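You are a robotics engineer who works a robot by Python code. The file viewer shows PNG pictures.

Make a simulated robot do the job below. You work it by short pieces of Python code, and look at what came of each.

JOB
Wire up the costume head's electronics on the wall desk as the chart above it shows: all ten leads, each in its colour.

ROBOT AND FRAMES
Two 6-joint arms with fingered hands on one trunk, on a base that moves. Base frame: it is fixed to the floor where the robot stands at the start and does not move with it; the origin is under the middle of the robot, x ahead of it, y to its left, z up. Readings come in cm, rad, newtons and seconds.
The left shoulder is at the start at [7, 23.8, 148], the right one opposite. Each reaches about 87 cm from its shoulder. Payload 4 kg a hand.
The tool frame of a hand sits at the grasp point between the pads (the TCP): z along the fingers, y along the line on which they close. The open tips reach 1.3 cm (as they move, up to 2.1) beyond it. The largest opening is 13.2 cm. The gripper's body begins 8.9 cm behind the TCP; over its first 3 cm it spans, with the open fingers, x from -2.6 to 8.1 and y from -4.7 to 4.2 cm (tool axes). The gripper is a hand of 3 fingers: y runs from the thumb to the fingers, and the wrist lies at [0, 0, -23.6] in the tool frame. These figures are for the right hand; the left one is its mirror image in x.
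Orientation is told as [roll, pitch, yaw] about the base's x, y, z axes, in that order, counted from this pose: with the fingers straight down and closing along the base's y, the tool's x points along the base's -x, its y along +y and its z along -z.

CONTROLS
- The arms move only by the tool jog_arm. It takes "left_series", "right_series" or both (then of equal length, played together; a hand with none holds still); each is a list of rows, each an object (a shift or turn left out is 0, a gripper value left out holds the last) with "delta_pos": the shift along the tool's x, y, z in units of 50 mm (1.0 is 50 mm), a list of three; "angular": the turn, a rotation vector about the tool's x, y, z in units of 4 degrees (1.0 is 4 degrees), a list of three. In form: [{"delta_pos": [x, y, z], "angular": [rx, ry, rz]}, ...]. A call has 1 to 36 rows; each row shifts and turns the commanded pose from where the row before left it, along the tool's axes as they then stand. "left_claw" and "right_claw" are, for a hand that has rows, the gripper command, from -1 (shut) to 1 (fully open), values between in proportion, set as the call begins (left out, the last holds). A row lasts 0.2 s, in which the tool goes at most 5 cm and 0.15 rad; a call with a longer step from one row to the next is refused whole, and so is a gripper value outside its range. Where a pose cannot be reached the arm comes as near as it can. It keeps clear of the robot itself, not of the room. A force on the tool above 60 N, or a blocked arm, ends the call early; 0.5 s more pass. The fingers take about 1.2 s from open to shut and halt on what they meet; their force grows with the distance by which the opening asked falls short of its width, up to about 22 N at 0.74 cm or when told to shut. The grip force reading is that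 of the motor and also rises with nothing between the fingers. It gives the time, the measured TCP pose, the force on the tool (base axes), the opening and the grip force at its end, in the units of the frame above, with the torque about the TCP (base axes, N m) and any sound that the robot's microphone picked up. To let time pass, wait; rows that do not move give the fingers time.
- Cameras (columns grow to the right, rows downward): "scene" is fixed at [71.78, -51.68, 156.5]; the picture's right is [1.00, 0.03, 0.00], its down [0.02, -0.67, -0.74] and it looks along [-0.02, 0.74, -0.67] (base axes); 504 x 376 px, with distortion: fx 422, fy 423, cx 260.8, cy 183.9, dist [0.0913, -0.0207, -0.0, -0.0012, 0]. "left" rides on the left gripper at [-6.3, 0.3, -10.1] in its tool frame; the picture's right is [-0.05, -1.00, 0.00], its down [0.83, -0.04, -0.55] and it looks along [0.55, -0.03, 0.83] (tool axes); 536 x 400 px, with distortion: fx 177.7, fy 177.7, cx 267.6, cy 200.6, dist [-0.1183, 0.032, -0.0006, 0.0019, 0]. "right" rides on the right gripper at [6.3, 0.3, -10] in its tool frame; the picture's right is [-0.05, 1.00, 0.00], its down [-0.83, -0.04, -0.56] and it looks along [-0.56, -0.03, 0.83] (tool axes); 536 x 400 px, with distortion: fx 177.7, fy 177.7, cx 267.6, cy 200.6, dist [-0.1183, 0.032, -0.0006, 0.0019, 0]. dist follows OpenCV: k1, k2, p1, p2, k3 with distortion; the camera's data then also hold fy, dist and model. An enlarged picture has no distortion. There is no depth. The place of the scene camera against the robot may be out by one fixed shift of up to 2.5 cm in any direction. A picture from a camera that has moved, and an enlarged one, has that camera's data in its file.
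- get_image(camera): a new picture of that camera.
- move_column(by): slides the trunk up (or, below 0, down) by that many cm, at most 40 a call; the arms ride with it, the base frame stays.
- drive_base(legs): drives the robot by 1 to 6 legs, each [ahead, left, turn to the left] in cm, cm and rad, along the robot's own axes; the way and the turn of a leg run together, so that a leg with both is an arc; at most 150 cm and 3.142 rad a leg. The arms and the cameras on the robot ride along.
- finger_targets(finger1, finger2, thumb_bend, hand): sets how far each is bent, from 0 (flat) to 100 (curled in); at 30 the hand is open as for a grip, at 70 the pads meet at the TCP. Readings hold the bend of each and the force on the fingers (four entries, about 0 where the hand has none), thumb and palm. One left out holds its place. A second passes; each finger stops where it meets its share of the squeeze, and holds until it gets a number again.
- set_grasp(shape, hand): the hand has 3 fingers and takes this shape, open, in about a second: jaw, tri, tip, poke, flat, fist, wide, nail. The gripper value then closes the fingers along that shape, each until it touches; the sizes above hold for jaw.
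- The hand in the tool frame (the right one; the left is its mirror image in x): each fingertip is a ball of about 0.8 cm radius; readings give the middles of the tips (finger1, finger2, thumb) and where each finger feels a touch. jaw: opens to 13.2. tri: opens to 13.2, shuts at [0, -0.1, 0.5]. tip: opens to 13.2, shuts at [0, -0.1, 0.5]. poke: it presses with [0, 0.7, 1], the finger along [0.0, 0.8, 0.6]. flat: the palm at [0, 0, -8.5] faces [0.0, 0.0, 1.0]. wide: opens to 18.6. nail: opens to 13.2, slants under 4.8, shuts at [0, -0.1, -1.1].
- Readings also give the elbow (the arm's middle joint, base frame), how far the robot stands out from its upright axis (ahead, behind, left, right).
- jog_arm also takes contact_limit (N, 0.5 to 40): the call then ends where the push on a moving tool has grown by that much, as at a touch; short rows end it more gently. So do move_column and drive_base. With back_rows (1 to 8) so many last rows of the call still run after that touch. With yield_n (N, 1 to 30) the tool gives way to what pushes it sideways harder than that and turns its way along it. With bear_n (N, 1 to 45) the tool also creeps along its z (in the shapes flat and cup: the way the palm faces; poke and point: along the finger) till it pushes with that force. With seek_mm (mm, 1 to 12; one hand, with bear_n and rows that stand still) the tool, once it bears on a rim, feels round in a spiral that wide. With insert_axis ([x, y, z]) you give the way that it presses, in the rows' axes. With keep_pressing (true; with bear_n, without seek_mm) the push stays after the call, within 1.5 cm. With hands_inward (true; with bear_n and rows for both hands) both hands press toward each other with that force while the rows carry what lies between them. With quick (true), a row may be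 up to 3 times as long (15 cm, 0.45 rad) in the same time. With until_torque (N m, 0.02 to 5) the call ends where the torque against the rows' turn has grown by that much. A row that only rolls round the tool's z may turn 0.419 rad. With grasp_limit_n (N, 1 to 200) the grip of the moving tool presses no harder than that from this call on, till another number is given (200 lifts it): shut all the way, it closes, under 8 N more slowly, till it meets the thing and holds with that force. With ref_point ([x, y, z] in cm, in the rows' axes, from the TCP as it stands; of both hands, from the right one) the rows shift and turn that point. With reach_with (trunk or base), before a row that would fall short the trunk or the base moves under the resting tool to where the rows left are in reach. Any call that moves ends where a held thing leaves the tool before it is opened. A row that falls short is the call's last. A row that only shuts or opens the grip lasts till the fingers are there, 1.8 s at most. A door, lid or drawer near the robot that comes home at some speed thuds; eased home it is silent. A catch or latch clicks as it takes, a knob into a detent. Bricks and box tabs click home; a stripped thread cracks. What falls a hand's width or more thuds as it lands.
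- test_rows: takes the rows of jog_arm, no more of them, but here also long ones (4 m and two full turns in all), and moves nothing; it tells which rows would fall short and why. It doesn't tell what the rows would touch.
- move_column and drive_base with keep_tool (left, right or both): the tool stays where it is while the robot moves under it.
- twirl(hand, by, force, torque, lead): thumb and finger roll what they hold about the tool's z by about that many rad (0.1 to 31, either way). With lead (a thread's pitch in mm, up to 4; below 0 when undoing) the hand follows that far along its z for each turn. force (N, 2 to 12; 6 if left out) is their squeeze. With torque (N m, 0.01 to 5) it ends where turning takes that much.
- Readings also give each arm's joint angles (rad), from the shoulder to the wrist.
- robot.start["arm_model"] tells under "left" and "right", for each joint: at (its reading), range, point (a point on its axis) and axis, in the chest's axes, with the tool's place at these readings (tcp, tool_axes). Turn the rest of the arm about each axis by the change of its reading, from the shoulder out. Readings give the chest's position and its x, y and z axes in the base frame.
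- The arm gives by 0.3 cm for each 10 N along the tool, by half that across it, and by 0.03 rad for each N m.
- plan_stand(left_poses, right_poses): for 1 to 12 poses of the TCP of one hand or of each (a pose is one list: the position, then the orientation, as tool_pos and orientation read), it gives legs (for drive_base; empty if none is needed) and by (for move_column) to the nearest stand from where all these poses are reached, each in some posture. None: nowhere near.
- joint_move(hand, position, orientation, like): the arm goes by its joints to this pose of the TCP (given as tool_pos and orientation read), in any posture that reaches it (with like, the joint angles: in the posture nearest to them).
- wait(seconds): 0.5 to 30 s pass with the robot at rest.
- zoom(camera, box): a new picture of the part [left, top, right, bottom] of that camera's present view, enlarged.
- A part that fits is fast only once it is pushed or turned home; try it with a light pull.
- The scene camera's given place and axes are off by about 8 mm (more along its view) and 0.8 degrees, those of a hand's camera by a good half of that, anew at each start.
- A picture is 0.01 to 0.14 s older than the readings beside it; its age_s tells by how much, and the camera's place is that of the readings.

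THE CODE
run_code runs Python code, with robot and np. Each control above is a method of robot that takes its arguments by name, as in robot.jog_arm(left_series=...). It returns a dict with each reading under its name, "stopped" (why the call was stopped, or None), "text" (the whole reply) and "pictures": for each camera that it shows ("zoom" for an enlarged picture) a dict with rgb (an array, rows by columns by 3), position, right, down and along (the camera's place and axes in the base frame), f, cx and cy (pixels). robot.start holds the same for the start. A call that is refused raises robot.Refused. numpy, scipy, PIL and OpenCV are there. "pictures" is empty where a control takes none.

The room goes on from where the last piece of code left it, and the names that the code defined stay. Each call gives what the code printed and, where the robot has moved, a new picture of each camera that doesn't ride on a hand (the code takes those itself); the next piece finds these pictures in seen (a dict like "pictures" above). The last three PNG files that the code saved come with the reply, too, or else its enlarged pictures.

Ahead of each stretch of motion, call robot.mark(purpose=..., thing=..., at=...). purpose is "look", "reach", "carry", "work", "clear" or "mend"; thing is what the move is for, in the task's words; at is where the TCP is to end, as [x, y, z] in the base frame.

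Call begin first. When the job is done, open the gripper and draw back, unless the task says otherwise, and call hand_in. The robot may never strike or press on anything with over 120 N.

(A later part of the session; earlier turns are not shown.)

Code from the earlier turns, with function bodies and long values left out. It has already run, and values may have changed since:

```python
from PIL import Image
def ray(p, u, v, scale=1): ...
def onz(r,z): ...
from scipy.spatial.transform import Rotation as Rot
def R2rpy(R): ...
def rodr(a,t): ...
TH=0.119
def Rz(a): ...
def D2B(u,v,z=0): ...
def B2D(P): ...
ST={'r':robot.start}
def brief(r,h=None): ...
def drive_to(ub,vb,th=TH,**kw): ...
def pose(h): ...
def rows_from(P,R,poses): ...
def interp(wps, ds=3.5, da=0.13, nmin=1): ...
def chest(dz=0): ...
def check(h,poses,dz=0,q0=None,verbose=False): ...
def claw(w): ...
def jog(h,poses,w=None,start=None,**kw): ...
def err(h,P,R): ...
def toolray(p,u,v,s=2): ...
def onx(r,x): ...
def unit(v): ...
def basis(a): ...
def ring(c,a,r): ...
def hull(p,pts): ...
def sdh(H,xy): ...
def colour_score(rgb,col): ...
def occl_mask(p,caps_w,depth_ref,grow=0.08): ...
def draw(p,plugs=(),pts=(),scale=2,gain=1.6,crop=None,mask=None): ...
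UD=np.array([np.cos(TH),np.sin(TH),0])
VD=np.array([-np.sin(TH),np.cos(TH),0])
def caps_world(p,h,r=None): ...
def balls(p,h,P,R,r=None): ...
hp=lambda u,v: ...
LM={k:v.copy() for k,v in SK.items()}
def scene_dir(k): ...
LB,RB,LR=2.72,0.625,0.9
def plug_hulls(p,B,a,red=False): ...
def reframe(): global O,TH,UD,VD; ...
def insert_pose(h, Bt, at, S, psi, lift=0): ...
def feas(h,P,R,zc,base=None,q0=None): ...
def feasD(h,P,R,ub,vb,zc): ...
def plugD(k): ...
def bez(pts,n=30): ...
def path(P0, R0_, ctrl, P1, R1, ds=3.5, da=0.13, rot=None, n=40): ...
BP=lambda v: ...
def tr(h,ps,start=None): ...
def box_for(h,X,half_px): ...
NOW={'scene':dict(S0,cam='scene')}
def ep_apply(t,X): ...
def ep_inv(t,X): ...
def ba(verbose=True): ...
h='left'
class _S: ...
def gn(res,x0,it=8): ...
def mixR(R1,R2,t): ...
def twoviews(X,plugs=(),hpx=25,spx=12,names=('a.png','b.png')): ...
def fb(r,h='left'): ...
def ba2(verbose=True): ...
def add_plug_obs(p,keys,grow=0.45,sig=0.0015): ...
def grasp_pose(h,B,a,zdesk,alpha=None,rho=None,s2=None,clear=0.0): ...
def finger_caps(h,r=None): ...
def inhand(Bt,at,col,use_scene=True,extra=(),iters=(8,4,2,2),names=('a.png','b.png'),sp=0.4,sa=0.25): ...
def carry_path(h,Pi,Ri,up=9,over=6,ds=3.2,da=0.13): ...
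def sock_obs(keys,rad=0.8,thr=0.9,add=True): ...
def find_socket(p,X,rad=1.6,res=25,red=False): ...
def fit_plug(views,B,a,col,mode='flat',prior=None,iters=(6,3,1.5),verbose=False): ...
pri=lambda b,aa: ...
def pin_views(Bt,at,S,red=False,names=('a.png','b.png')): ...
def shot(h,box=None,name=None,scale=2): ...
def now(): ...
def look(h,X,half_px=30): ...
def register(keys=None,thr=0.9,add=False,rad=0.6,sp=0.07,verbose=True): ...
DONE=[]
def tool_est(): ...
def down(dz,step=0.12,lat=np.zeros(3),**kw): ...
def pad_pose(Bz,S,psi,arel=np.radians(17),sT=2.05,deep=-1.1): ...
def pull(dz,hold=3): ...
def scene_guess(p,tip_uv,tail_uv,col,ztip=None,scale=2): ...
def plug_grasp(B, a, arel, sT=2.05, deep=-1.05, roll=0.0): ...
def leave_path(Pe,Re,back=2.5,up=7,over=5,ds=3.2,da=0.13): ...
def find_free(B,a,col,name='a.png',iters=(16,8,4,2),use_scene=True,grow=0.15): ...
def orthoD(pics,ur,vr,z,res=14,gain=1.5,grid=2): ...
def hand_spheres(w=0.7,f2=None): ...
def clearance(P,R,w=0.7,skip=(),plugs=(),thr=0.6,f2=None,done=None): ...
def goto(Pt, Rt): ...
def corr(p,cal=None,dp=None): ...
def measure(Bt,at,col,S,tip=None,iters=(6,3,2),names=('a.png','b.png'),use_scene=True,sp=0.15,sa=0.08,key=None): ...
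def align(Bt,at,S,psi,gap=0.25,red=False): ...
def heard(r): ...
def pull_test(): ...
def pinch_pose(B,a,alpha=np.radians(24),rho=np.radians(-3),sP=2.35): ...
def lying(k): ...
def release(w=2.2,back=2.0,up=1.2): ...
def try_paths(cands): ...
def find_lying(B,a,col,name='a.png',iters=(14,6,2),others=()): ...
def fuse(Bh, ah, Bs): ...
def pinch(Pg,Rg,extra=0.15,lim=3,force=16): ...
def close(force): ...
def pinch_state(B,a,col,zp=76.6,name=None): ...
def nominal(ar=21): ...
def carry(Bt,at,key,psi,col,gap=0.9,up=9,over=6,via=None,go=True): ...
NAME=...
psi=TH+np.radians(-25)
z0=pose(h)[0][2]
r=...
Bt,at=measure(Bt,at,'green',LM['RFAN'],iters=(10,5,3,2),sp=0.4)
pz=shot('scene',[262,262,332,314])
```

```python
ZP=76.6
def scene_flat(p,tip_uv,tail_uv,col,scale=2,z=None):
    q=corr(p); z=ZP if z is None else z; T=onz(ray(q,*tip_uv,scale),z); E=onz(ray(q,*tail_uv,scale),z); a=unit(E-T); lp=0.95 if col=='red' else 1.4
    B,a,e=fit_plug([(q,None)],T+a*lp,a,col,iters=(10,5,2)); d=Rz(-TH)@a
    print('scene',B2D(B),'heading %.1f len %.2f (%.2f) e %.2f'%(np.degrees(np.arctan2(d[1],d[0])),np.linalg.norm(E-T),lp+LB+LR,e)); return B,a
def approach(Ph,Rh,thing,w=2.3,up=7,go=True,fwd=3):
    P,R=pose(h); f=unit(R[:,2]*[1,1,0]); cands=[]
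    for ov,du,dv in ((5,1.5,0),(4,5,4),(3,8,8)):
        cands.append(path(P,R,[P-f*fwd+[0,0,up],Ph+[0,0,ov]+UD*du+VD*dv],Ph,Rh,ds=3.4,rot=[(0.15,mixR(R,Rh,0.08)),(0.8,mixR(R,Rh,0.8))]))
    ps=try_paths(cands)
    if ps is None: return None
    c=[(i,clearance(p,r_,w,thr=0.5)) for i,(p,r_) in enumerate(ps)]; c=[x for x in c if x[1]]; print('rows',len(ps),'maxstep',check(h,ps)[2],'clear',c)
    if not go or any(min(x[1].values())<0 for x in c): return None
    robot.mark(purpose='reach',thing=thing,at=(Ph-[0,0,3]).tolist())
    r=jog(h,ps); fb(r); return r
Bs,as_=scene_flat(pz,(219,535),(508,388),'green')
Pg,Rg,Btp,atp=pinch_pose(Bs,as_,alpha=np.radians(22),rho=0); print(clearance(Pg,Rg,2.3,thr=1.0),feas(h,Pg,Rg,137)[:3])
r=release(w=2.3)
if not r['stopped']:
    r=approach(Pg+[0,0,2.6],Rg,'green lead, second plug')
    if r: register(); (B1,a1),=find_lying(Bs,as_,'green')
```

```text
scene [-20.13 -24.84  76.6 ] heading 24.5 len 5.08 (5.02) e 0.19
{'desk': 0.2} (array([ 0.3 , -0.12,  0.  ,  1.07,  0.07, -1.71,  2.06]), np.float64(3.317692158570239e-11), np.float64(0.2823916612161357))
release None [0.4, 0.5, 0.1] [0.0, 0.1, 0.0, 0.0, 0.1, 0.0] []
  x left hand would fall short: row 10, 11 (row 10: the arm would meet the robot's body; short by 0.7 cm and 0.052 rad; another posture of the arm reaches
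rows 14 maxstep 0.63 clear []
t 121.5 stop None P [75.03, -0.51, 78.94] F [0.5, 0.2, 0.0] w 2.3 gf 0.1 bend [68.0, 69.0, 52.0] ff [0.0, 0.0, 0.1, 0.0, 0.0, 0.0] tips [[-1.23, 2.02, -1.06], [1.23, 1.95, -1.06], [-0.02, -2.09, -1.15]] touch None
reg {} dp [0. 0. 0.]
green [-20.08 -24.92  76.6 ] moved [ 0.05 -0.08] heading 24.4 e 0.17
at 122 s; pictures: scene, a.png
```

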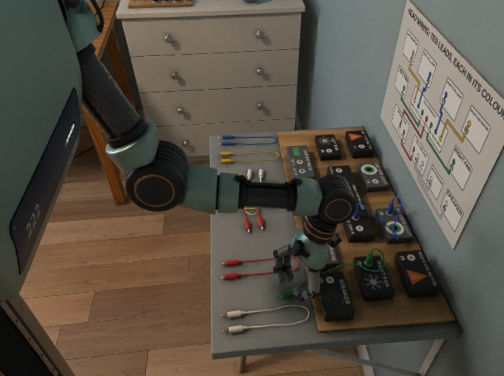

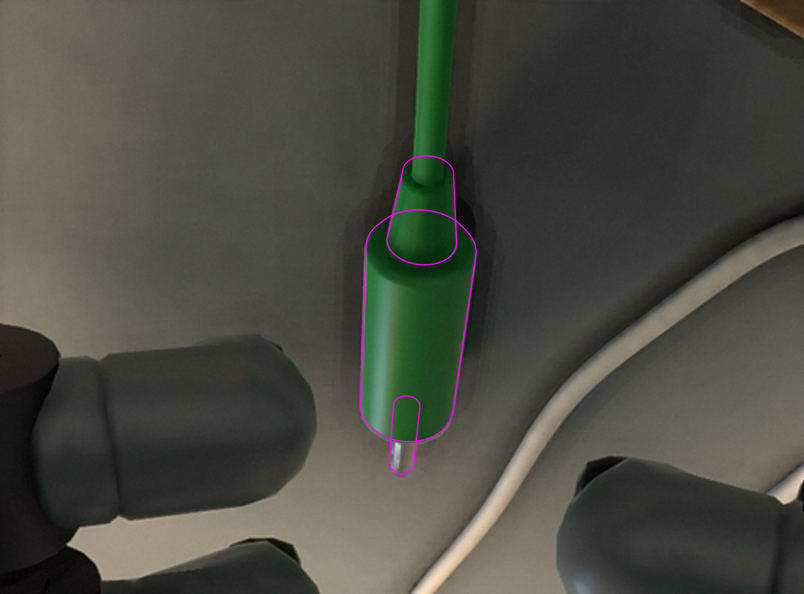

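```python
Pg,Rg,Btp,atp=pinch_pose(B1,a1,alpha=np.radians(22),rho=0)
r=pinch(Pg,Rg,extra=0.5,lim=2.5)
def grip_lift(B1,a1,col,zp=None,sP=2.33,lift=True):
    B1,a1,s_,l_=pinch_state(B1,a1,col,zp=ZP if zp is None else zp,name='a.png')
    P,R=pose(h); Pn=P+a1*(sP-s_)*(abs(sP-s_)>0.07)-np.cross([0,0,1.],a1)*l_*0.7*(abs(l_)>0.12)
    r=jog(h,[(Pn,R)]*4,w=0,grasp_limit_n=14); fb(r)
    if lift:
        P,R=pose(h); r=jog(h,[(P+[0,0,z],R) for z in (0.3,0.9,1.7,2.6)]); fb(r)
    return r
r=grip_lift(B1,a1,'green')
```

```text
t 124.8 stop stopped in row 13 (left hand): the force on the tool changed by as much as was asked; the commanded pose now lies on the row's line, as far along as the tool got P [75.04, -0.12, 76.33] F [-0.5, -0.1, 1.1] w 2.31 gf 0.0 bend [69.0, 69.0, 52.0] ff [0.7, 0.0, 0.1, 0.1, 0.1, 0.1] tips [[-1.23, 2.02, -1.06], [1.23, 1.95, -1.06], [-0.02, -2.09, -1.15]] touch [[-1.57, 1.53, -0.37], None, None]
  >> ["stopped in row 13 (left hand): the force on the tool changed by as much as was asked; the commanded pose now lies on the row's line, as far along as the tool got"]
pose err [-0.07  0.15 -0.14]
green [-20.11 -24.9   76.6 ] moved [-0.03  0.01] heading 24.3 e 0.22
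pinch at s 2.44 lat 0.15 dz -0.14
t 126.1 stop None P [75.06, -0.25, 76.26] F [-0.21, 0.51, 1.42] w 0.49 gf 13.9 bend [74.0, 74.0, 57.0] ff [4.0, 4.1, 0.0, 0.1, 7.9, 0.1] tips [[-1.18, 0.9, -1.05], [1.18, 0.88, -0.93], [0.02, -1.43, -1.18]] touch [[-0.83, 0.36, -0.44], [0.72, 0.4, -0.23], [-0.04, -0.81, -0.43]]
t 127.3 stop None P [75.02, -0.24, 78.96] F [-0.1, 0.1, -0.6] w 0.37 gf 14.3 bend [74.0, 74.0, 57.0] ff [6.1, 5.8, 0.0, 0.0, 11.9, 0.0] tips [[-1.22, 0.93, -1.02], [1.18, 0.88, -0.93], [0.02, -1.43, -1.18]] touch [[-0.73, 0.45, -0.38], [0.81, 0.3, -0.32], [0.02, -0.78, -0.43]]
at 127 s; pictures: scene, a.png
```

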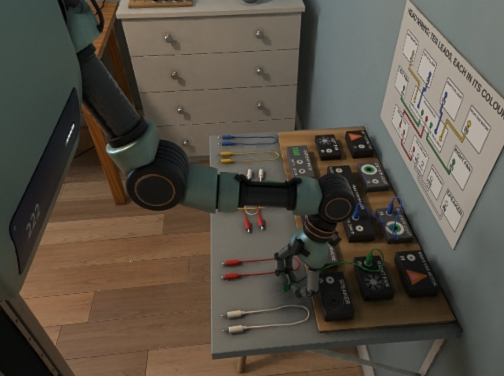

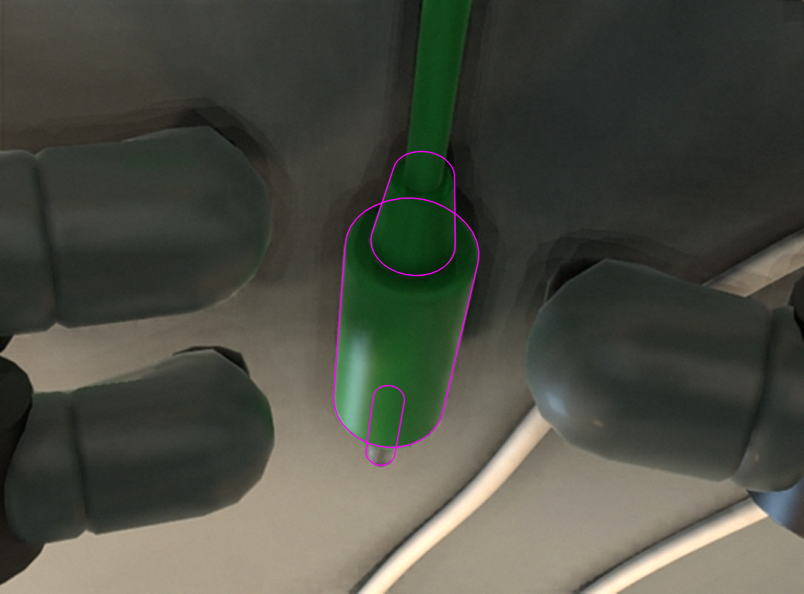

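```python
Bt,at=nominal(19); Bt=Bt+[0,-0.15,-0.15]; psi=TH+np.radians(-25)
print(clearance(*insert_pose(h,Bt,at,LM['FANR'],psi),2.0,thr=1.0))
r=carry(Bt,at,'FANR',psi,'green',up=13,over=8,via=D2B(-10,-4,92))
if r:
    register(add=True); Bt,at=measure(Bt,at,'green',LM['FANR'],iters=(10,5,3,2),sp=0.25,sa=0.12)
    pz=shot('scene',[275,170,435,290]); Image.fromarray(draw(corr(pz),gain=1.8,scale=1.5)).save('b.png')
```

```text
{'ctl': 0.09}
rows 15 maxstep 0.48 q [ 0.15  0.39  0.    0.89  2.07 -0.65 -0.35] clear [] pin zmin over board 83.6
t 131.0 stop None P [91.27, 22.71, 83.63] F [-1.3, 0.2, -0.4] w 0.0 gf 9.7 bend [74.0, 78.0, 88.0] ff [10.6, 1.5, 0.0, 0.1, 10.0, 0.1] tips [[-1.23, 0.91, -1.0], [1.23, 0.11, -1.3], [0.06, -1.02, -1.14]] touch [[-0.69, 0.45, -0.3], [0.67, 0.04, -0.82], [-0.16, -0.42, -0.66]]
reg {'EARL': [-0.1, 0.08], 'REAR': [-0.12, 0.11]} dp [ 0.09 -0.07  0.  ]
pin tip - socket (u,v,z) [1.18 0.37 0.7 ] axis [-0.32 -0.02  0.95] e 0.20 tool [1.57 0.34 0.85] [-0.8  -0.15 -0.58]
at 131 s; pictures: scene, a.png, b.png
```

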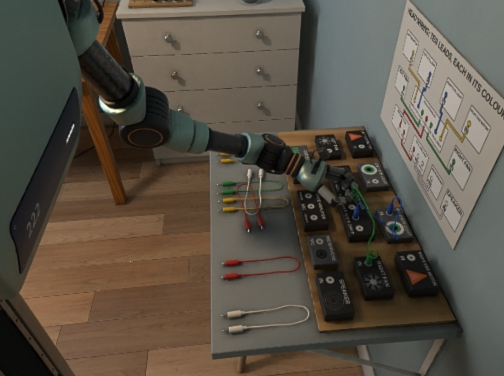

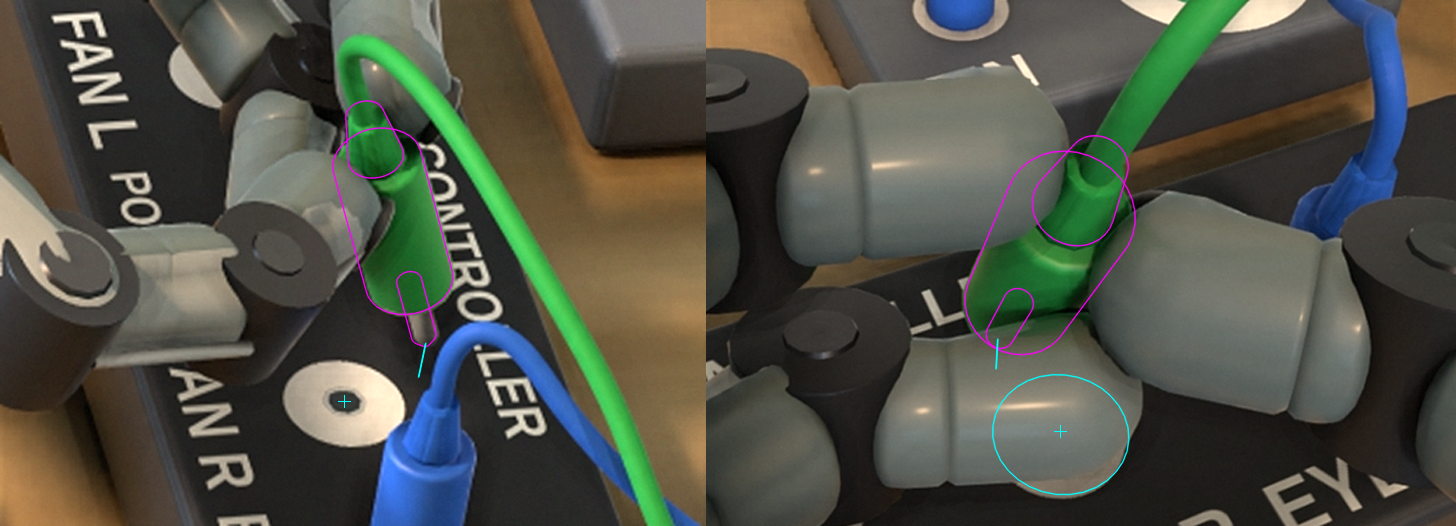

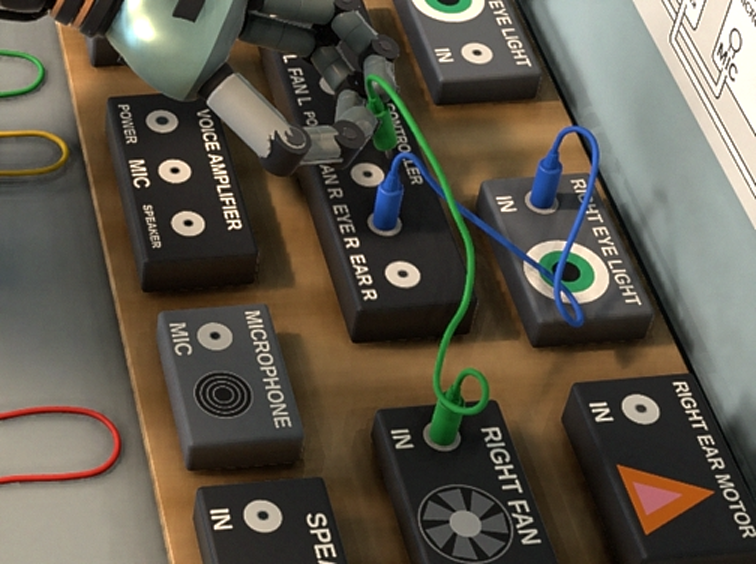

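```python
Bt,at=measure(Bt,at,'green',LM['FANR'],iters=(6,3,2),sp=0.3,sa=0.2,names=None)
Pi,Ri=insert_pose(h,Bt,at,LM['FANR'],psi); print(R2rpy(Ri),clearance(Pi,Ri,0.3,f2=0.1,thr=1.0),clearance(Pi,Ri,2.0,thr=1.0),feas(h,Pi,Ri,137)[:3])
def align(Bt,at,S,psi,gap=0.25,red=False):
    lp=0.95 if red else 1.4
    Pi,Ri=insert_pose(h,Bt,at,S,psi,lift=lp+gap); Pc,Rc=goto(Pi,Ri); P,R=pose(h); Tt=Bt-at*lp
    n=max(2,int(np.ceil(max(np.linalg.norm(Pc+Rc@Tt-P-R@Tt)/0.35,Rot.from_matrix(Rc@R.T).magnitude()/0.06))))
    ps=[]
    for t in np.linspace(0,1,n+1)[1:]:
        Rr=mixR(R,Rc,t); ps.append(((P+R@Tt)*(1-t)+(Pc+Rc@Tt)*t-Rr@Tt,Rr))
    return jog(h,ps,contact_limit=4)
r=align(Bt,at,LM['FANR'],psi,gap=0.5); fb(r)
register(); Bt,at=measure(Bt,at,'green',LM['FANR'],iters=(8,4,2),sp=0.25,sa=0.12)
```

```text
pin tip - socket (u,v,z) [1.2  0.35 0.72] axis [-0.32 -0.01  0.95] e 0.18 tool [1.55 0.34 0.86] [-0.8  -0.14 -0.59]
[-0.24 -0.92 -0.02] {'ctl': 0.48, 'pEYER': 0.73} {'ctl': 0.23, 'pEYER': 0.69} (array([ 0.16,  0.38,  0.  ,  1.05,  1.34, -0.62,  0.51]), np.float64(3.2601130673223e-10), np.float64(0.7830180928099648))
t 133.1 stop None P [91.31, 22.19, 83.58] F [-0.7, 0.2, -0.1] w 0.0 gf 9.7 bend [73.0, 78.0, 88.0] ff [11.4, 1.6, 0.0, 0.0, 9.6, 0.0] tips [[-1.23, 0.91, -1.0], [1.23, 0.11, -1.3], [0.06, -1.02, -1.14]] touch [[-0.7, 0.43, -0.23], [0.68, 0.09, -0.65], [-0.14, -0.47, -0.79]]
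reg {'AMPM': [0.08, 0.01], 'AMPS': [0.08, 0.03], 'LEYE': [0.04, 0.02], 'EARL': [0.05, 0.01], 'SPK': [0.05, -0.02], 'REAR': [0.09, -0.04]} dp [-0.06 -0.01 -0.  ]
pin tip - socket (u,v,z) [-0.05 -0.05  0.62] axis [-0.   -0.02  1.  ] e 0.15 tool [1.59 0.39 0.9 ] [-0.8  -0.16 -0.58]
at 133 s; pictures: scene, a.png
```

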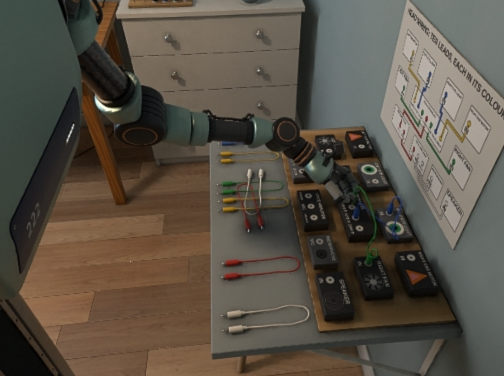

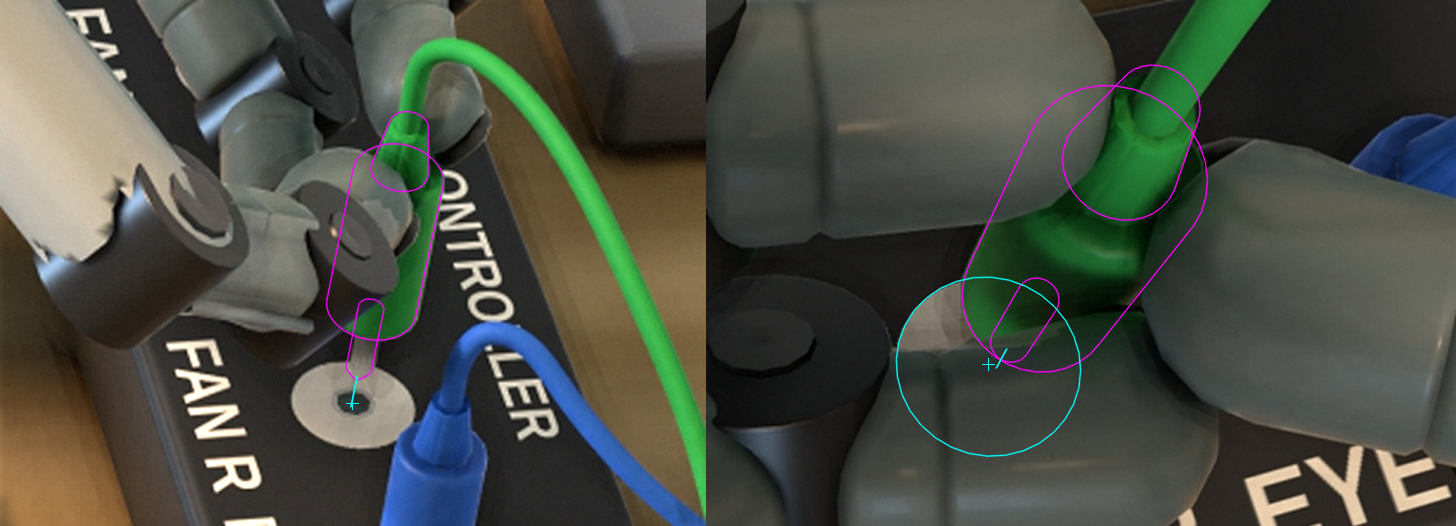

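```python
def seat(key,col,Bt,at,feed=0.55,press=1.7,lim=17):
    d=NOW['d']; lat=-(UD*d[0]+VD*d[1]); z0=pose(h)[0][2]
    robot.mark(purpose='work',thing='%s plug into %s'%(col,NAME[key]),at=(pose(h)[0]-[0,0,d[2]+1.4]).tolist())
    r=down(d[2]+feed,step=0.2,lat=lat,contact_limit=4.5); dz=z0-pose(h)[0][2]; print('feed: depth %.2f'%(dz-d[2]),r['left_force'],r['stopped'] is not None,heard(r))
    if r['stopped'] and dz-d[2]<0.3: print('STOPPED EARLY'); return False
    r=down(press,step=0.15,contact_limit=lim,left_claw=-1,grasp_limit_n=200); fb(r); print('depth %.2f'%(z0-pose(h)[0][2]-d[2]))
    return any('snap' in x or 'click' in x for x in heard(r))
ok=seat('FANR','green',Bt,at)
if ok: pull_test(); DONE.append('FANR')
register(verbose=False); Bt,at=measure(Bt,at,'green',LM['FANR'],iters=(10,5,3,2),sp=0.4)
```

```text
feed: depth 0.36 [0.0, 0.2, 3.2] False []
t 137.6 stop None P [91.35, 22.15, 81.49] F [-1.4, -1.5, 12.1] w 0.0 gf 22.4 bend [74.0, 79.0, 90.0] ff [18.0, 0.0, 0.0, 0.0, 23.8, 0.1] tips [[-1.26, 0.93, -1.02], [1.21, -0.09, -1.41], [-0.04, -0.9, -1.28]] touch [[-0.8, 0.56, -0.71], None, [-0.11, -0.37, -0.83]]
  >> ['heard: snap']
depth 1.47
pull F -2.3 moved 0.24 []
pin tip - socket (u,v,z) [-0.04 -0.   -1.41] axis [ 0.01 -0.    1.  ] e 0.16 tool [1.66 0.54 0.89] [-0.8  -0.14 -0.58]
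at 139 s; pictures: scene, a.png
```

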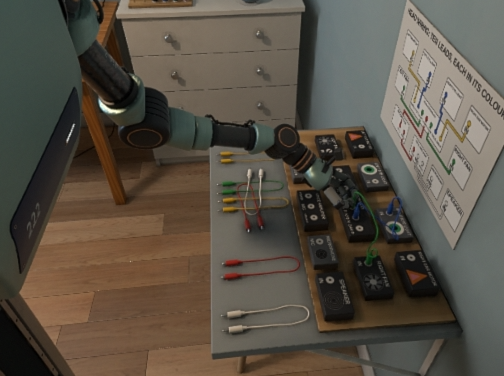

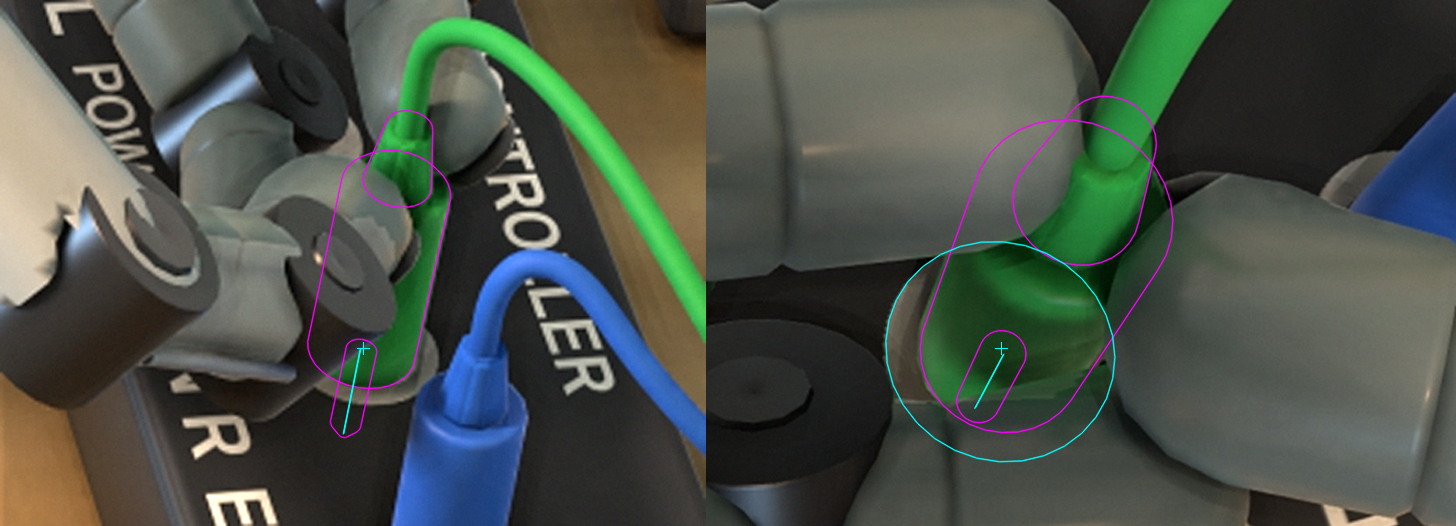

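```python
pz=shot('scene',[212,250,262,288]); q=corr(pz); LY={}
for k in ('rR1','rR2'):
    B,a=lying(k); B[2]=ZP; B2,a2,e=fit_plug([(q,None)],B,a,'red',iters=(12,5,2)); LY[k]=(B2,a2); print(k,B2D(B2),B2-B,a2,e)
def pinch_pose(B,a,alpha=np.radians(22),rho=0.0,sP=2.35,yaw=0.0):
    att=np.array([-np.cos(alpha),0,-np.sin(alpha)]); c=np.array([-0.58,-0.05,-0.3]); a2=Rz(yaw)@a
    y=unit(np.cross([0,0,1.],a2)); y=rodr(a2,rho)@y
    Rw=np.stack([a2,y,np.cross(a2,y)],1); Rt=np.stack([att,np.array([0,1.,0]),np.cross(att,[0,1.,0])],1); R=Rw@Rt.T
    P=B+a*sP-R@c; return P,R,R.T@(B-P),R.T@a
for rho in (0,5,8,11):
    print(rho,[(yw,clearance(*pinch_pose(*LY['rR2'],rho=np.radians(rho),yaw=np.radians(yw))[:2],2.2,plugs=[('n',LY['rR1'])],thr=0.5)) for yw in (0,-6,-12)])
```

```text
rR1 [-31.95 -15.08  76.6 ] [-0.03  0.04  0.  ] [0.99 0.16 0.  ] 0.1538183230613118
rR2 [-32.28 -18.68  76.6 ] [-0.47 -0.31  0.  ] [0.99 0.15 0.  ] 0.17256693311505072
0 [(0, {'desk': 0.2, 'pn': -0.44}), (-6, {'desk': 0.2, 'pn': -0.24}), (-12, {'desk': 0.2, 'pn': -0.25})]
5 [(0, {'desk': 0.34, 'pn': -0.17}), (-6, {'desk': 0.34, 'pn': 0.02}), (-12, {'desk': 0.34, 'pn': 0.07})]
8 [(0, {'desk': 0.42, 'pn': -0.02}), (-6, {'desk': 0.42, 'pn': 0.15}), (-12, {'desk': 0.42, 'pn': 0.27})]
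11 [(0, {'desk': 0.34, 'pn': 0.14}), (-6, {'desk': 0.34, 'pn': 0.29}), (-12, {'desk': 0.34, 'pn': 0.47})]
at 139 s; pictures: 499_zoom.png
```

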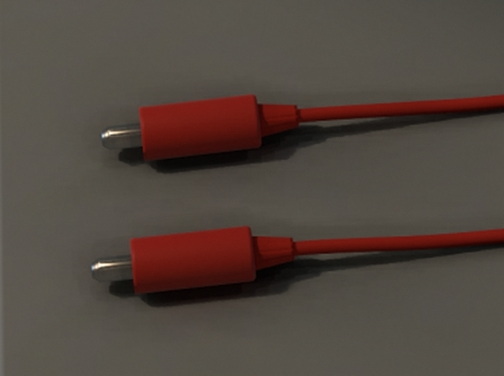

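```python
import inspect
p=shot('scene'); Image.fromarray(p['rgb']).resize((1008,752),Image.LANCZOS).save('a.png')
im=orthoD([corr(look('scene',[D2B(-36,-36,76),D2B(-36,2,76),D2B(14,-36,76),D2B(14,2,76)],5))],(-37,14),(-38,4),76.4,res=18,gain=1.6)
print(type(im))
if isinstance(im,np.ndarray): Image.fromarray(im).save('b.png')
else: im.save('b.png')
print(ST['r']['text'])
```

```text
<class 'numpy.ndarray'>
time: 139.5
left_tool_pos: [91.16, 22.24, 81.73]
left_orientation: [-0.239, -0.925, -0.02]
left_force: [-1.1, -0.9, -3.4]
left_mean force: [-0.49, -0.27, -2.29]
left_torque: [-0.03, 0.01, 0.04]
left_grip_width: 0.0
left_gripper_force: 22.2
left_shape: nail
left_bend: [73.0, 79.0, 88.0]
left_finger forces: [12.9, 0.0, 0.0, 0.0, 19.0, 0.0]
left_fingertips: [[-1.23, 0.94, -0.87], [1.16, -0.15, -1.41], [0.01, -0.78, -1.26]]
left_touch: [[-0.79, 0.54, -0.68], -, [0.02, -0.26, -0.74]]
left_joint angles: [0.143, 0.382, 0.0, 1.07, 1.337, -0.623, 0.518]
left_elbow: [45.31, 18.78, 108.22]
right_tool_pos: [49.47, -54.22, 72.69]
right_orientation: [-0.005, 0.149, -3.028]
right_force: [0.0, 0.3, -0.4]
right_mean force: [-0.29, -0.11, -0.04]
right_torque: [0.03, -0.02, 0.04]
right_grip_width: 2.55
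right_gripper_force: 0.0
right_shape: tip
right_bend: [62.0, 62.0, 62.0]
right_finger forces: [0.0, 0.0, 0.0, 0.1, 0.0, 0.0]
right_fingertips: [[1.21, 2.09, 0.47], [-1.14, 2.08, 0.54], [0.03, -2.15, 0.4]]
right_joint angles: [-0.997, 0.531, 0.0, 1.847, 0.346, -0.675, 1.784]
right_elbow: [25.25, -60.15, 119.57]
left joints allow a turn about the tool's z of: [3.491, -2.443]
trunk travel left (down, up): [-81.8, 12.2]
robot x, y, heading: [35.38, -18.81, 0.11]
stands out: [62.2, 26.2, 48.4, 46.9]
chest position: [35.42, -18.59, 137.13]
chest axes: [[0.9939, 0.1104, -0.0008], [-0.1104, 0.9939, -0.0001], [0.0008, 0.0002, 1.0]]
at 139 s; pictures: a.png, b.png
```

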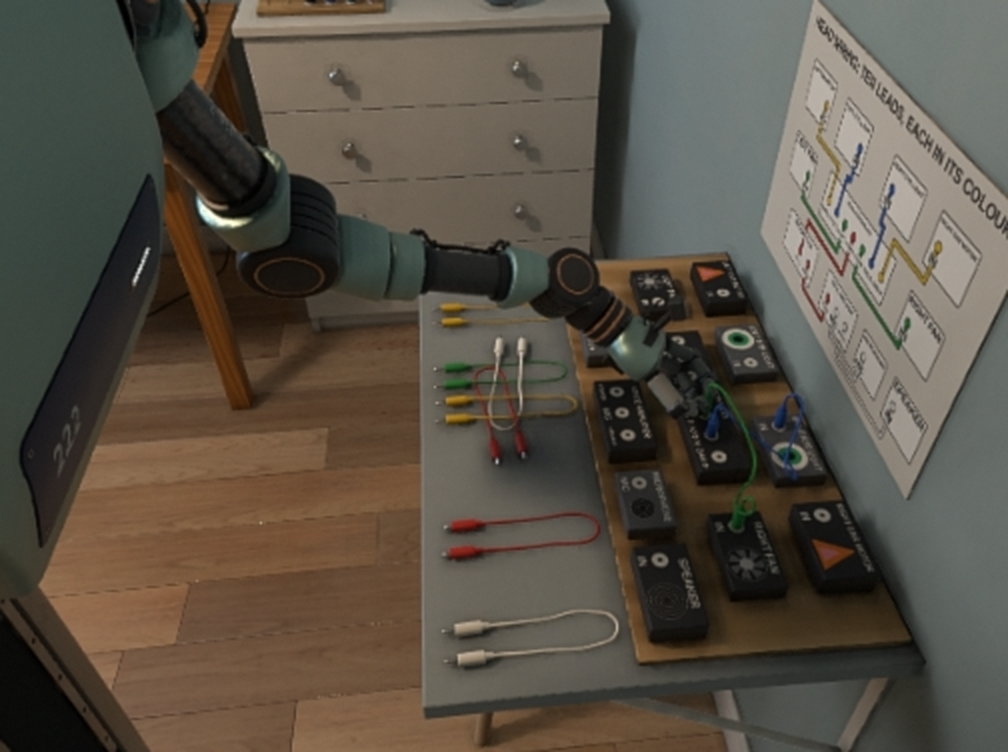

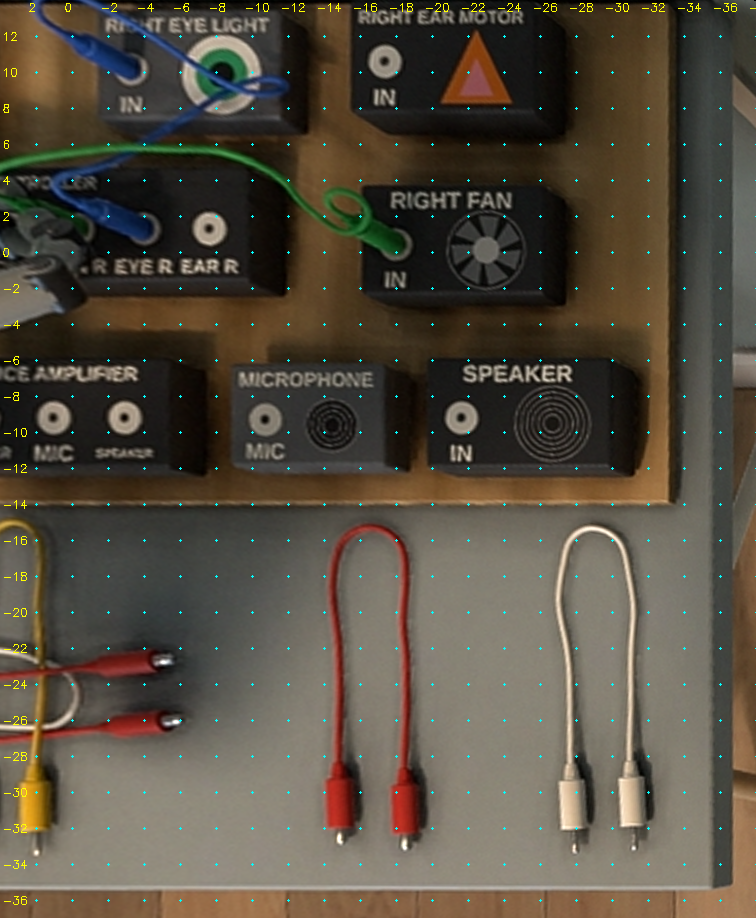

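```python
B,a=LY['rR2']; Bo,ao=LY['rR1']
Pg,Rg,Btp,atp=pinch_pose(B,a,rho=np.radians(9),yaw=np.radians(-6))
print(B2D(B),B2D(Pg),clearance(Pg,Rg,2.3,plugs=[('o',(Bo,ao))]),feas(h,Pg,Rg,137))
for ps in (-20,-25,-30,-40):
    Bt,at=nominal(20); Pi,Ri=insert_pose(h,Bt,at,LM['POW'],TH+np.radians(ps)); print(ps,clearance(Pi,Ri,0.7),clearance(Pi,Ri,2.3),feas(h,Pi,Ri,137))
release(w=2.3)
r=approach(Pg+[0,0,2.8],Rg,'red lead, right plug')
```

```text
[-32.28 -18.68  76.6 ] [-30.57 -18.51  76.55] {'desk': 0.43, 'po': 0.18} (array([-0.08, -0.23,  0.  ,  1.5 , -0.4 , -1.8 ,  1.54]), np.float64(2.193153976807918e-12), np.float64(0.17541412363151904))
-20 {'ctl': 0.15} {'ctl': 0.15} (array([ 0.19,  0.39,  0.  ,  0.75,  2.2 , -0.64, -0.47]), np.float64(2.3536192016855692e-09), np.float64(0.6667138659020369))
-25 {'ctl': 0.15} {'ctl': 0.15} (array([ 0.27,  0.41,  0.  ,  0.62,  2.16, -0.77, -0.51]), np.float64(3.00447953930138e-14), np.float64(0.5842344278928676))
-30 {'ctl': 0.15} {'ctl': 0.15} (array([ 0.4 ,  0.42,  0.  ,  0.4 ,  2.12, -0.93, -0.59]), np.float64(3.0027810573938303e-14), np.float64(0.36084953106555806))
-40 {'ctl': 0.15} {'ctl': 0.15} (array([ 0.55,  0.44,  0.  ,  0.19,  1.98, -1.08, -0.65]), np.float64(1.4669890678093962), np.float64(0.15270166208717037))
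release None [-0.3, 0.9, 0.0] [0.0, 0.0, 0.1, 0.0, 0.1, 0.1] []
  x left hand would fall short: row 10, 11, 12 (row 10: the arm would meet the robot's body; short by 0.9 cm and 0.035 rad; no clear posture reaches the l
  x left hand would fall short: row 11, 12 (row 11: the arm would meet the robot's body; short by 1.8 cm and 0.07 rad; no clear posture reaches the last p
  x left hand would fall short: row 12 (row 12: the arm would meet the robot's body; short by 3.1 cm and 0.122 rad; no clear posture reaches the last pose
at 141 s; pictures: scene
```

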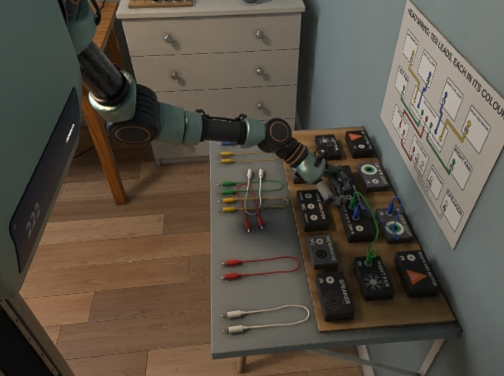

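```python
P,R=pose(h)
def tfull(ps):
    rows=rows_from(*pose(h),ps); return robot.test_rows(left_series=rows[:36])['text']
for rho,yaw,al in ((9,-6,22),(9,-3,22),(6,0,22),(9,0,22),(12,0,22),(9,-6,25)):
    Pg_,Rg_,_,_=pinch_pose(B,a,alpha=np.radians(al),rho=np.radians(rho),yaw=np.radians(yaw)); Ph=Pg_+[0,0,2.8]
    ps=path(P,R,[P+[0,0,7],Ph+[0,0,4]+UD*5+VD*4],Ph,Rg_,ds=3.4)+[(Pg_,Rg_)]
    print(rho,yaw,al,clearance(Pg_,Rg_,2.3,plugs=[('o',(Bo,ao))]),feas(h,Pg_,Rg_,137)[0],tfull(ps)[:420]);print()
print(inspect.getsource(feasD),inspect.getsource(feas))
```

```text
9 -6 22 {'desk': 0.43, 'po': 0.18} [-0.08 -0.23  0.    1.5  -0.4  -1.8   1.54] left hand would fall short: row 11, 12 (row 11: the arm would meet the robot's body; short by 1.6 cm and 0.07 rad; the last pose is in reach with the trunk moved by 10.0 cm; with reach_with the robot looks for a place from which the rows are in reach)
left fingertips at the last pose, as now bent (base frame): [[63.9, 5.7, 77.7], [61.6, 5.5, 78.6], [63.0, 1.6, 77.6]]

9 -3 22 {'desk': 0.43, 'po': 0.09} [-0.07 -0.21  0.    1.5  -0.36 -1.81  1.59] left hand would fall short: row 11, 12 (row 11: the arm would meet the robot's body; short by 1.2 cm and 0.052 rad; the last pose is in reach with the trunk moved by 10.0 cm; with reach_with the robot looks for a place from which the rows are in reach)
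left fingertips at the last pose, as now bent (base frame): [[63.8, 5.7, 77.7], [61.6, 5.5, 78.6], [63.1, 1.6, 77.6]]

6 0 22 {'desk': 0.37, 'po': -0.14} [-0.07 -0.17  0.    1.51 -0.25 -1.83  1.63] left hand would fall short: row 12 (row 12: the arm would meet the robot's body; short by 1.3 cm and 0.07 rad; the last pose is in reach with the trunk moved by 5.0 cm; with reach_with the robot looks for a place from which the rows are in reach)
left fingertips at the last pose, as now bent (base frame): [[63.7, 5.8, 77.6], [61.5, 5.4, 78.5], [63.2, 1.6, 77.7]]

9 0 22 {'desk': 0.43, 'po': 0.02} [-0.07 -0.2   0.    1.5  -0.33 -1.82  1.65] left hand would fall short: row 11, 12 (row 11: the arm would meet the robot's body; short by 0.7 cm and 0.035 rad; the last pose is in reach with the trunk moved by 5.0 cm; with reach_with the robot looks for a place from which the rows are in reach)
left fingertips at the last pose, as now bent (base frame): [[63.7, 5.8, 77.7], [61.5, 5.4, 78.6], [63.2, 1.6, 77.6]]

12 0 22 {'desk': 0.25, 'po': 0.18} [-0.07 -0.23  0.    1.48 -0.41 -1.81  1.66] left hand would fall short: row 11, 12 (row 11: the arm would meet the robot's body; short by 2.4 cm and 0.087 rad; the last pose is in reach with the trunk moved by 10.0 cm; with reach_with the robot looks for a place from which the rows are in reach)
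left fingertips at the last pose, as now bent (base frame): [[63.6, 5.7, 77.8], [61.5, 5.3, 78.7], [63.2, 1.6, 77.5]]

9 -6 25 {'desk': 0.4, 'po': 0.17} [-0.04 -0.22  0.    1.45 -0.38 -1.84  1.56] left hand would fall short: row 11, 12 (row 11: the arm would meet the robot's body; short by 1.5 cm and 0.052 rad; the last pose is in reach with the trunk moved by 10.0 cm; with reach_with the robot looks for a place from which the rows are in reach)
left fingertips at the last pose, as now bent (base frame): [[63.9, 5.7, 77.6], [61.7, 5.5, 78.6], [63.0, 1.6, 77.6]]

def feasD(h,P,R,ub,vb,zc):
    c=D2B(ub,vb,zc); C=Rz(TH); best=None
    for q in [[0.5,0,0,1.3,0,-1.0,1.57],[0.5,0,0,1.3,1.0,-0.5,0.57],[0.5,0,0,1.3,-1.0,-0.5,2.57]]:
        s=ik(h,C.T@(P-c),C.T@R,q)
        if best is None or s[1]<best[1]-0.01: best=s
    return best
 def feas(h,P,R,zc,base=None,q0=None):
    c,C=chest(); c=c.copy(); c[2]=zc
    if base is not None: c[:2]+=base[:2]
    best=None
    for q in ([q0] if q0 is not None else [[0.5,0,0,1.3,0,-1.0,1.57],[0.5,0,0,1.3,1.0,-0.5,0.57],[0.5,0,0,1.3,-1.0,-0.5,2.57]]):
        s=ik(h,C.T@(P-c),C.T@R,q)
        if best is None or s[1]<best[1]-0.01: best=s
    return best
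at 141 s; pictures: scene
```

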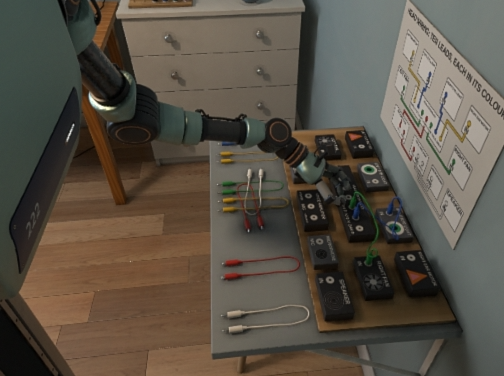

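```python
Bt,at=nominal(20)
def rep(P,R,ub,vb,zc):
    s=feasD(h,P,R,ub,vb,zc); return 'q2 %.2f q4 %.2f q6 %.2f e%.1f m%.2f'%(s[0][1],s[0][3],s[0][5],s[1],s[2])
tg={'rR2':(Pg,Rg),'rR2h':(Pg+[0,0,5],Rg),'POW':insert_pose(h,Bt,at,LM['POW'],TH+np.radians(-22)),'OUTA0':insert_pose(h,Bt,at,LM['OUTA'],TH),'OUTA20':insert_pose(h,Bt,at,LM['OUTA'],TH+np.radians(20)),
 'wR1':pinch_pose(*lying('wR1'),rho=np.radians(-3),alpha=np.radians(24))[:2],'wR2':pinch_pose(*lying('wR2'),rho=np.radians(9),yaw=np.radians(-6))[:2],'AMPS':insert_pose(h,Bt,at,LM['AMPS'],TH),'SPK':insert_pose(h,Bt,at,LM['SPK'],TH)}
for vb in (-45,-48,-52):
  for zc in (131,137):
    print('vb',vb,'zc',zc)
    for k,(P_,R_) in tg.items(): print('   ',k,rep(P_,R_,-60.7,vb,zc))
```

```text
vb -45 zc 131
    rR2 q2 -0.04 q4 1.73 q6 -2.01 e0.1 m0.00
    rR2h q2 -0.14 q4 1.93 q6 -2.01 e2.8 m0.00
    POW q2 0.55 q4 0.79 q6 -0.74 e0.0 m0.74
    OUTA0 q2 0.75 q4 0.90 q6 0.51 e0.0 m0.38
    OUTA20 q2 0.68 q4 1.19 q6 0.16 e0.0 m0.95
    wR1 q2 -0.16 q4 1.69 q6 -2.01 e0.8 m0.00
    wR2 q2 -0.40 q4 1.61 q6 -1.93 e0.4 m0.00
    AMPS q2 0.45 q4 1.55 q6 0.01 e0.0 m0.52
    SPK q2 -0.07 q4 1.67 q6 -0.10 e0.0 m0.33
vb -45 zc 137
    rR2 q2 -0.03 q4 1.51 q6 -1.82 e0.0 m0.18
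    rR2h q2 -0.04 q4 1.69 q6 -1.98 e0.0 m0.03
    POW q2 0.47 q4 0.19 q6 -0.91 e0.9 m0.15
    OUTA0 q2 0.61 q4 0.19 q6 0.87 e0.2 m0.15
    OUTA20 q2 0.56 q4 0.83 q6 0.30 e0.0 m0.80
    wR1 q2 -0.13 q4 1.46 q6 -1.85 e0.0 m0.15
    wR2 q2 -0.35 q4 1.40 q6 -1.77 e0.0 m0.05
    AMPS q2 0.36 q4 1.27 q6 0.19 e0.0 m0.76
    SPK q2 -0.06 q4 1.40 q6 0.09 e0.0 m0.34
vb -48 zc 131
    rR2 q2 0.06 q4 1.73 q6 -2.01 e0.1 m0.00
    rR2h q2 0.02 q4 1.94 q6 -2.01 e3.2 m0.00
    POW q2 0.58 q4 0.60 q6 -0.85 e0.0 m0.57
    OUTA0 q2 0.76 q4 0.71 q6 0.64 e0.0 m0.36
    OUTA20 q2 0.71 q4 1.08 q6 0.16 e0.0 m0.99
    wR1 q2 -0.06 q4 1.70 q6 -2.01 e1.0 m0.00
    wR2 q2 -0.34 q4 1.66 q6 -1.95 e0.0 m0.06
    AMPS q2 0.52 q4 1.50 q6 0.06 e0.0 m0.75
    SPK q2 0.02 q4 1.67 q6 -0.11 e0.0 m0.42
vb -48 zc 137
    rR2 q2 0.05 q4 1.51 q6 -1.82 e0.0 m0.18
    rR2h q2 0.06 q4 1.69 q6 -1.98 e0.0 m0.03
    POW q2 0.50 q4 0.19 q6 -0.90 e1.9 m0.15
    OUTA0 q2 0.65 q4 0.19 q6 0.83 e1.5 m0.15
    OUTA20 q2 0.58 q4 0.66 q6 0.38 e0.0 m0.63
    wR1 q2 -0.05 q4 1.47 q6 -1.86 e0.0 m0.14
    wR2 q2 -0.28 q4 1.44 q6 -1.79 e0.0 m0.12
    AMPS q2 0.42 q4 1.21 q6 0.24 e0.0 m0.79
    SPK q2 0.02 q4 1.40 q6 0.08 e0.0 m0.42
vb -52 zc 131
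    rR2 q2 0.19 q4 1.71 q6 -2.00 e0.0 m0.01
    rR2h q2 0.29 q4 1.92 q6 -2.01 e2.8 m0.00
    POW q2 0.60 q4 0.19 q6 -1.00 e0.6 m0.15
    OUTA0 q2 0.75 q4 0.19 q6 0.91 e0.4 m0.15
    OUTA20 q2 0.73 q4 0.89 q6 0.24 e0.0 m0.80
    wR1 q2 0.08 q4 1.70 q6 -2.01 e1.0 m0.00
    wR2 q2 -0.22 q4 1.69 q6 -1.99 e0.0 m0.02
    AMPS q2 0.60 q4 1.42 q6 0.13 e0.0 m0.68
    SPK q2 0.14 q4 1.66 q6 -0.09 e0.0 m0.55
vb -52 zc 137
    rR2 q2 0.15 q4 1.50 q6 -1.81 e0.0 m0.20
    rR2h q2 0.18 q4 1.68 q6 -1.97 e0.0 m0.04
    POW q2 0.55 q4 0.19 q6 -0.88 e3.4 m0.15
    OUTA0 q2 0.69 q4 0.19 q6 0.79 e3.3 m0.15
    OUTA20 q2 0.60 q4 0.19 q6 0.61 e0.3 m0.15
    wR1 q2 0.05 q4 1.47 q6 -1.86 e0.0 m0.14
    wR2 q2 -0.18 q4 1.48 q6 -1.81 e0.0 m0.19
    AMPS q2 0.48 q4 1.12 q6 0.31 e0.0 m0.71
    SPK q2 0.11 q4 1.39 q6 0.09 e0.0 m0.52
at 141 s; pictures: none, as the robot has not moved
```

```python
p=look('scene',[D2B(-35,-8,76),D2B(-35,18,76),D2B(-13,-8,76),D2B(-13,18,76)],3)
Image.fromarray(draw(corr(p),gain=2.0,scale=2.2)).save('a.png')
im=orthoD([corr(p)],(-35,-12),(-9,19),76.3,res=36,gain=2.0); Image.fromarray(im).save('b.png')
p2=shot('scene',[310,150,440,280]); Image.fromarray(draw(corr(p2),gain=2.2,scale=2)).save('c.png')
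```

```text
at 141 s; pictures: a.png, b.png, c.png
```

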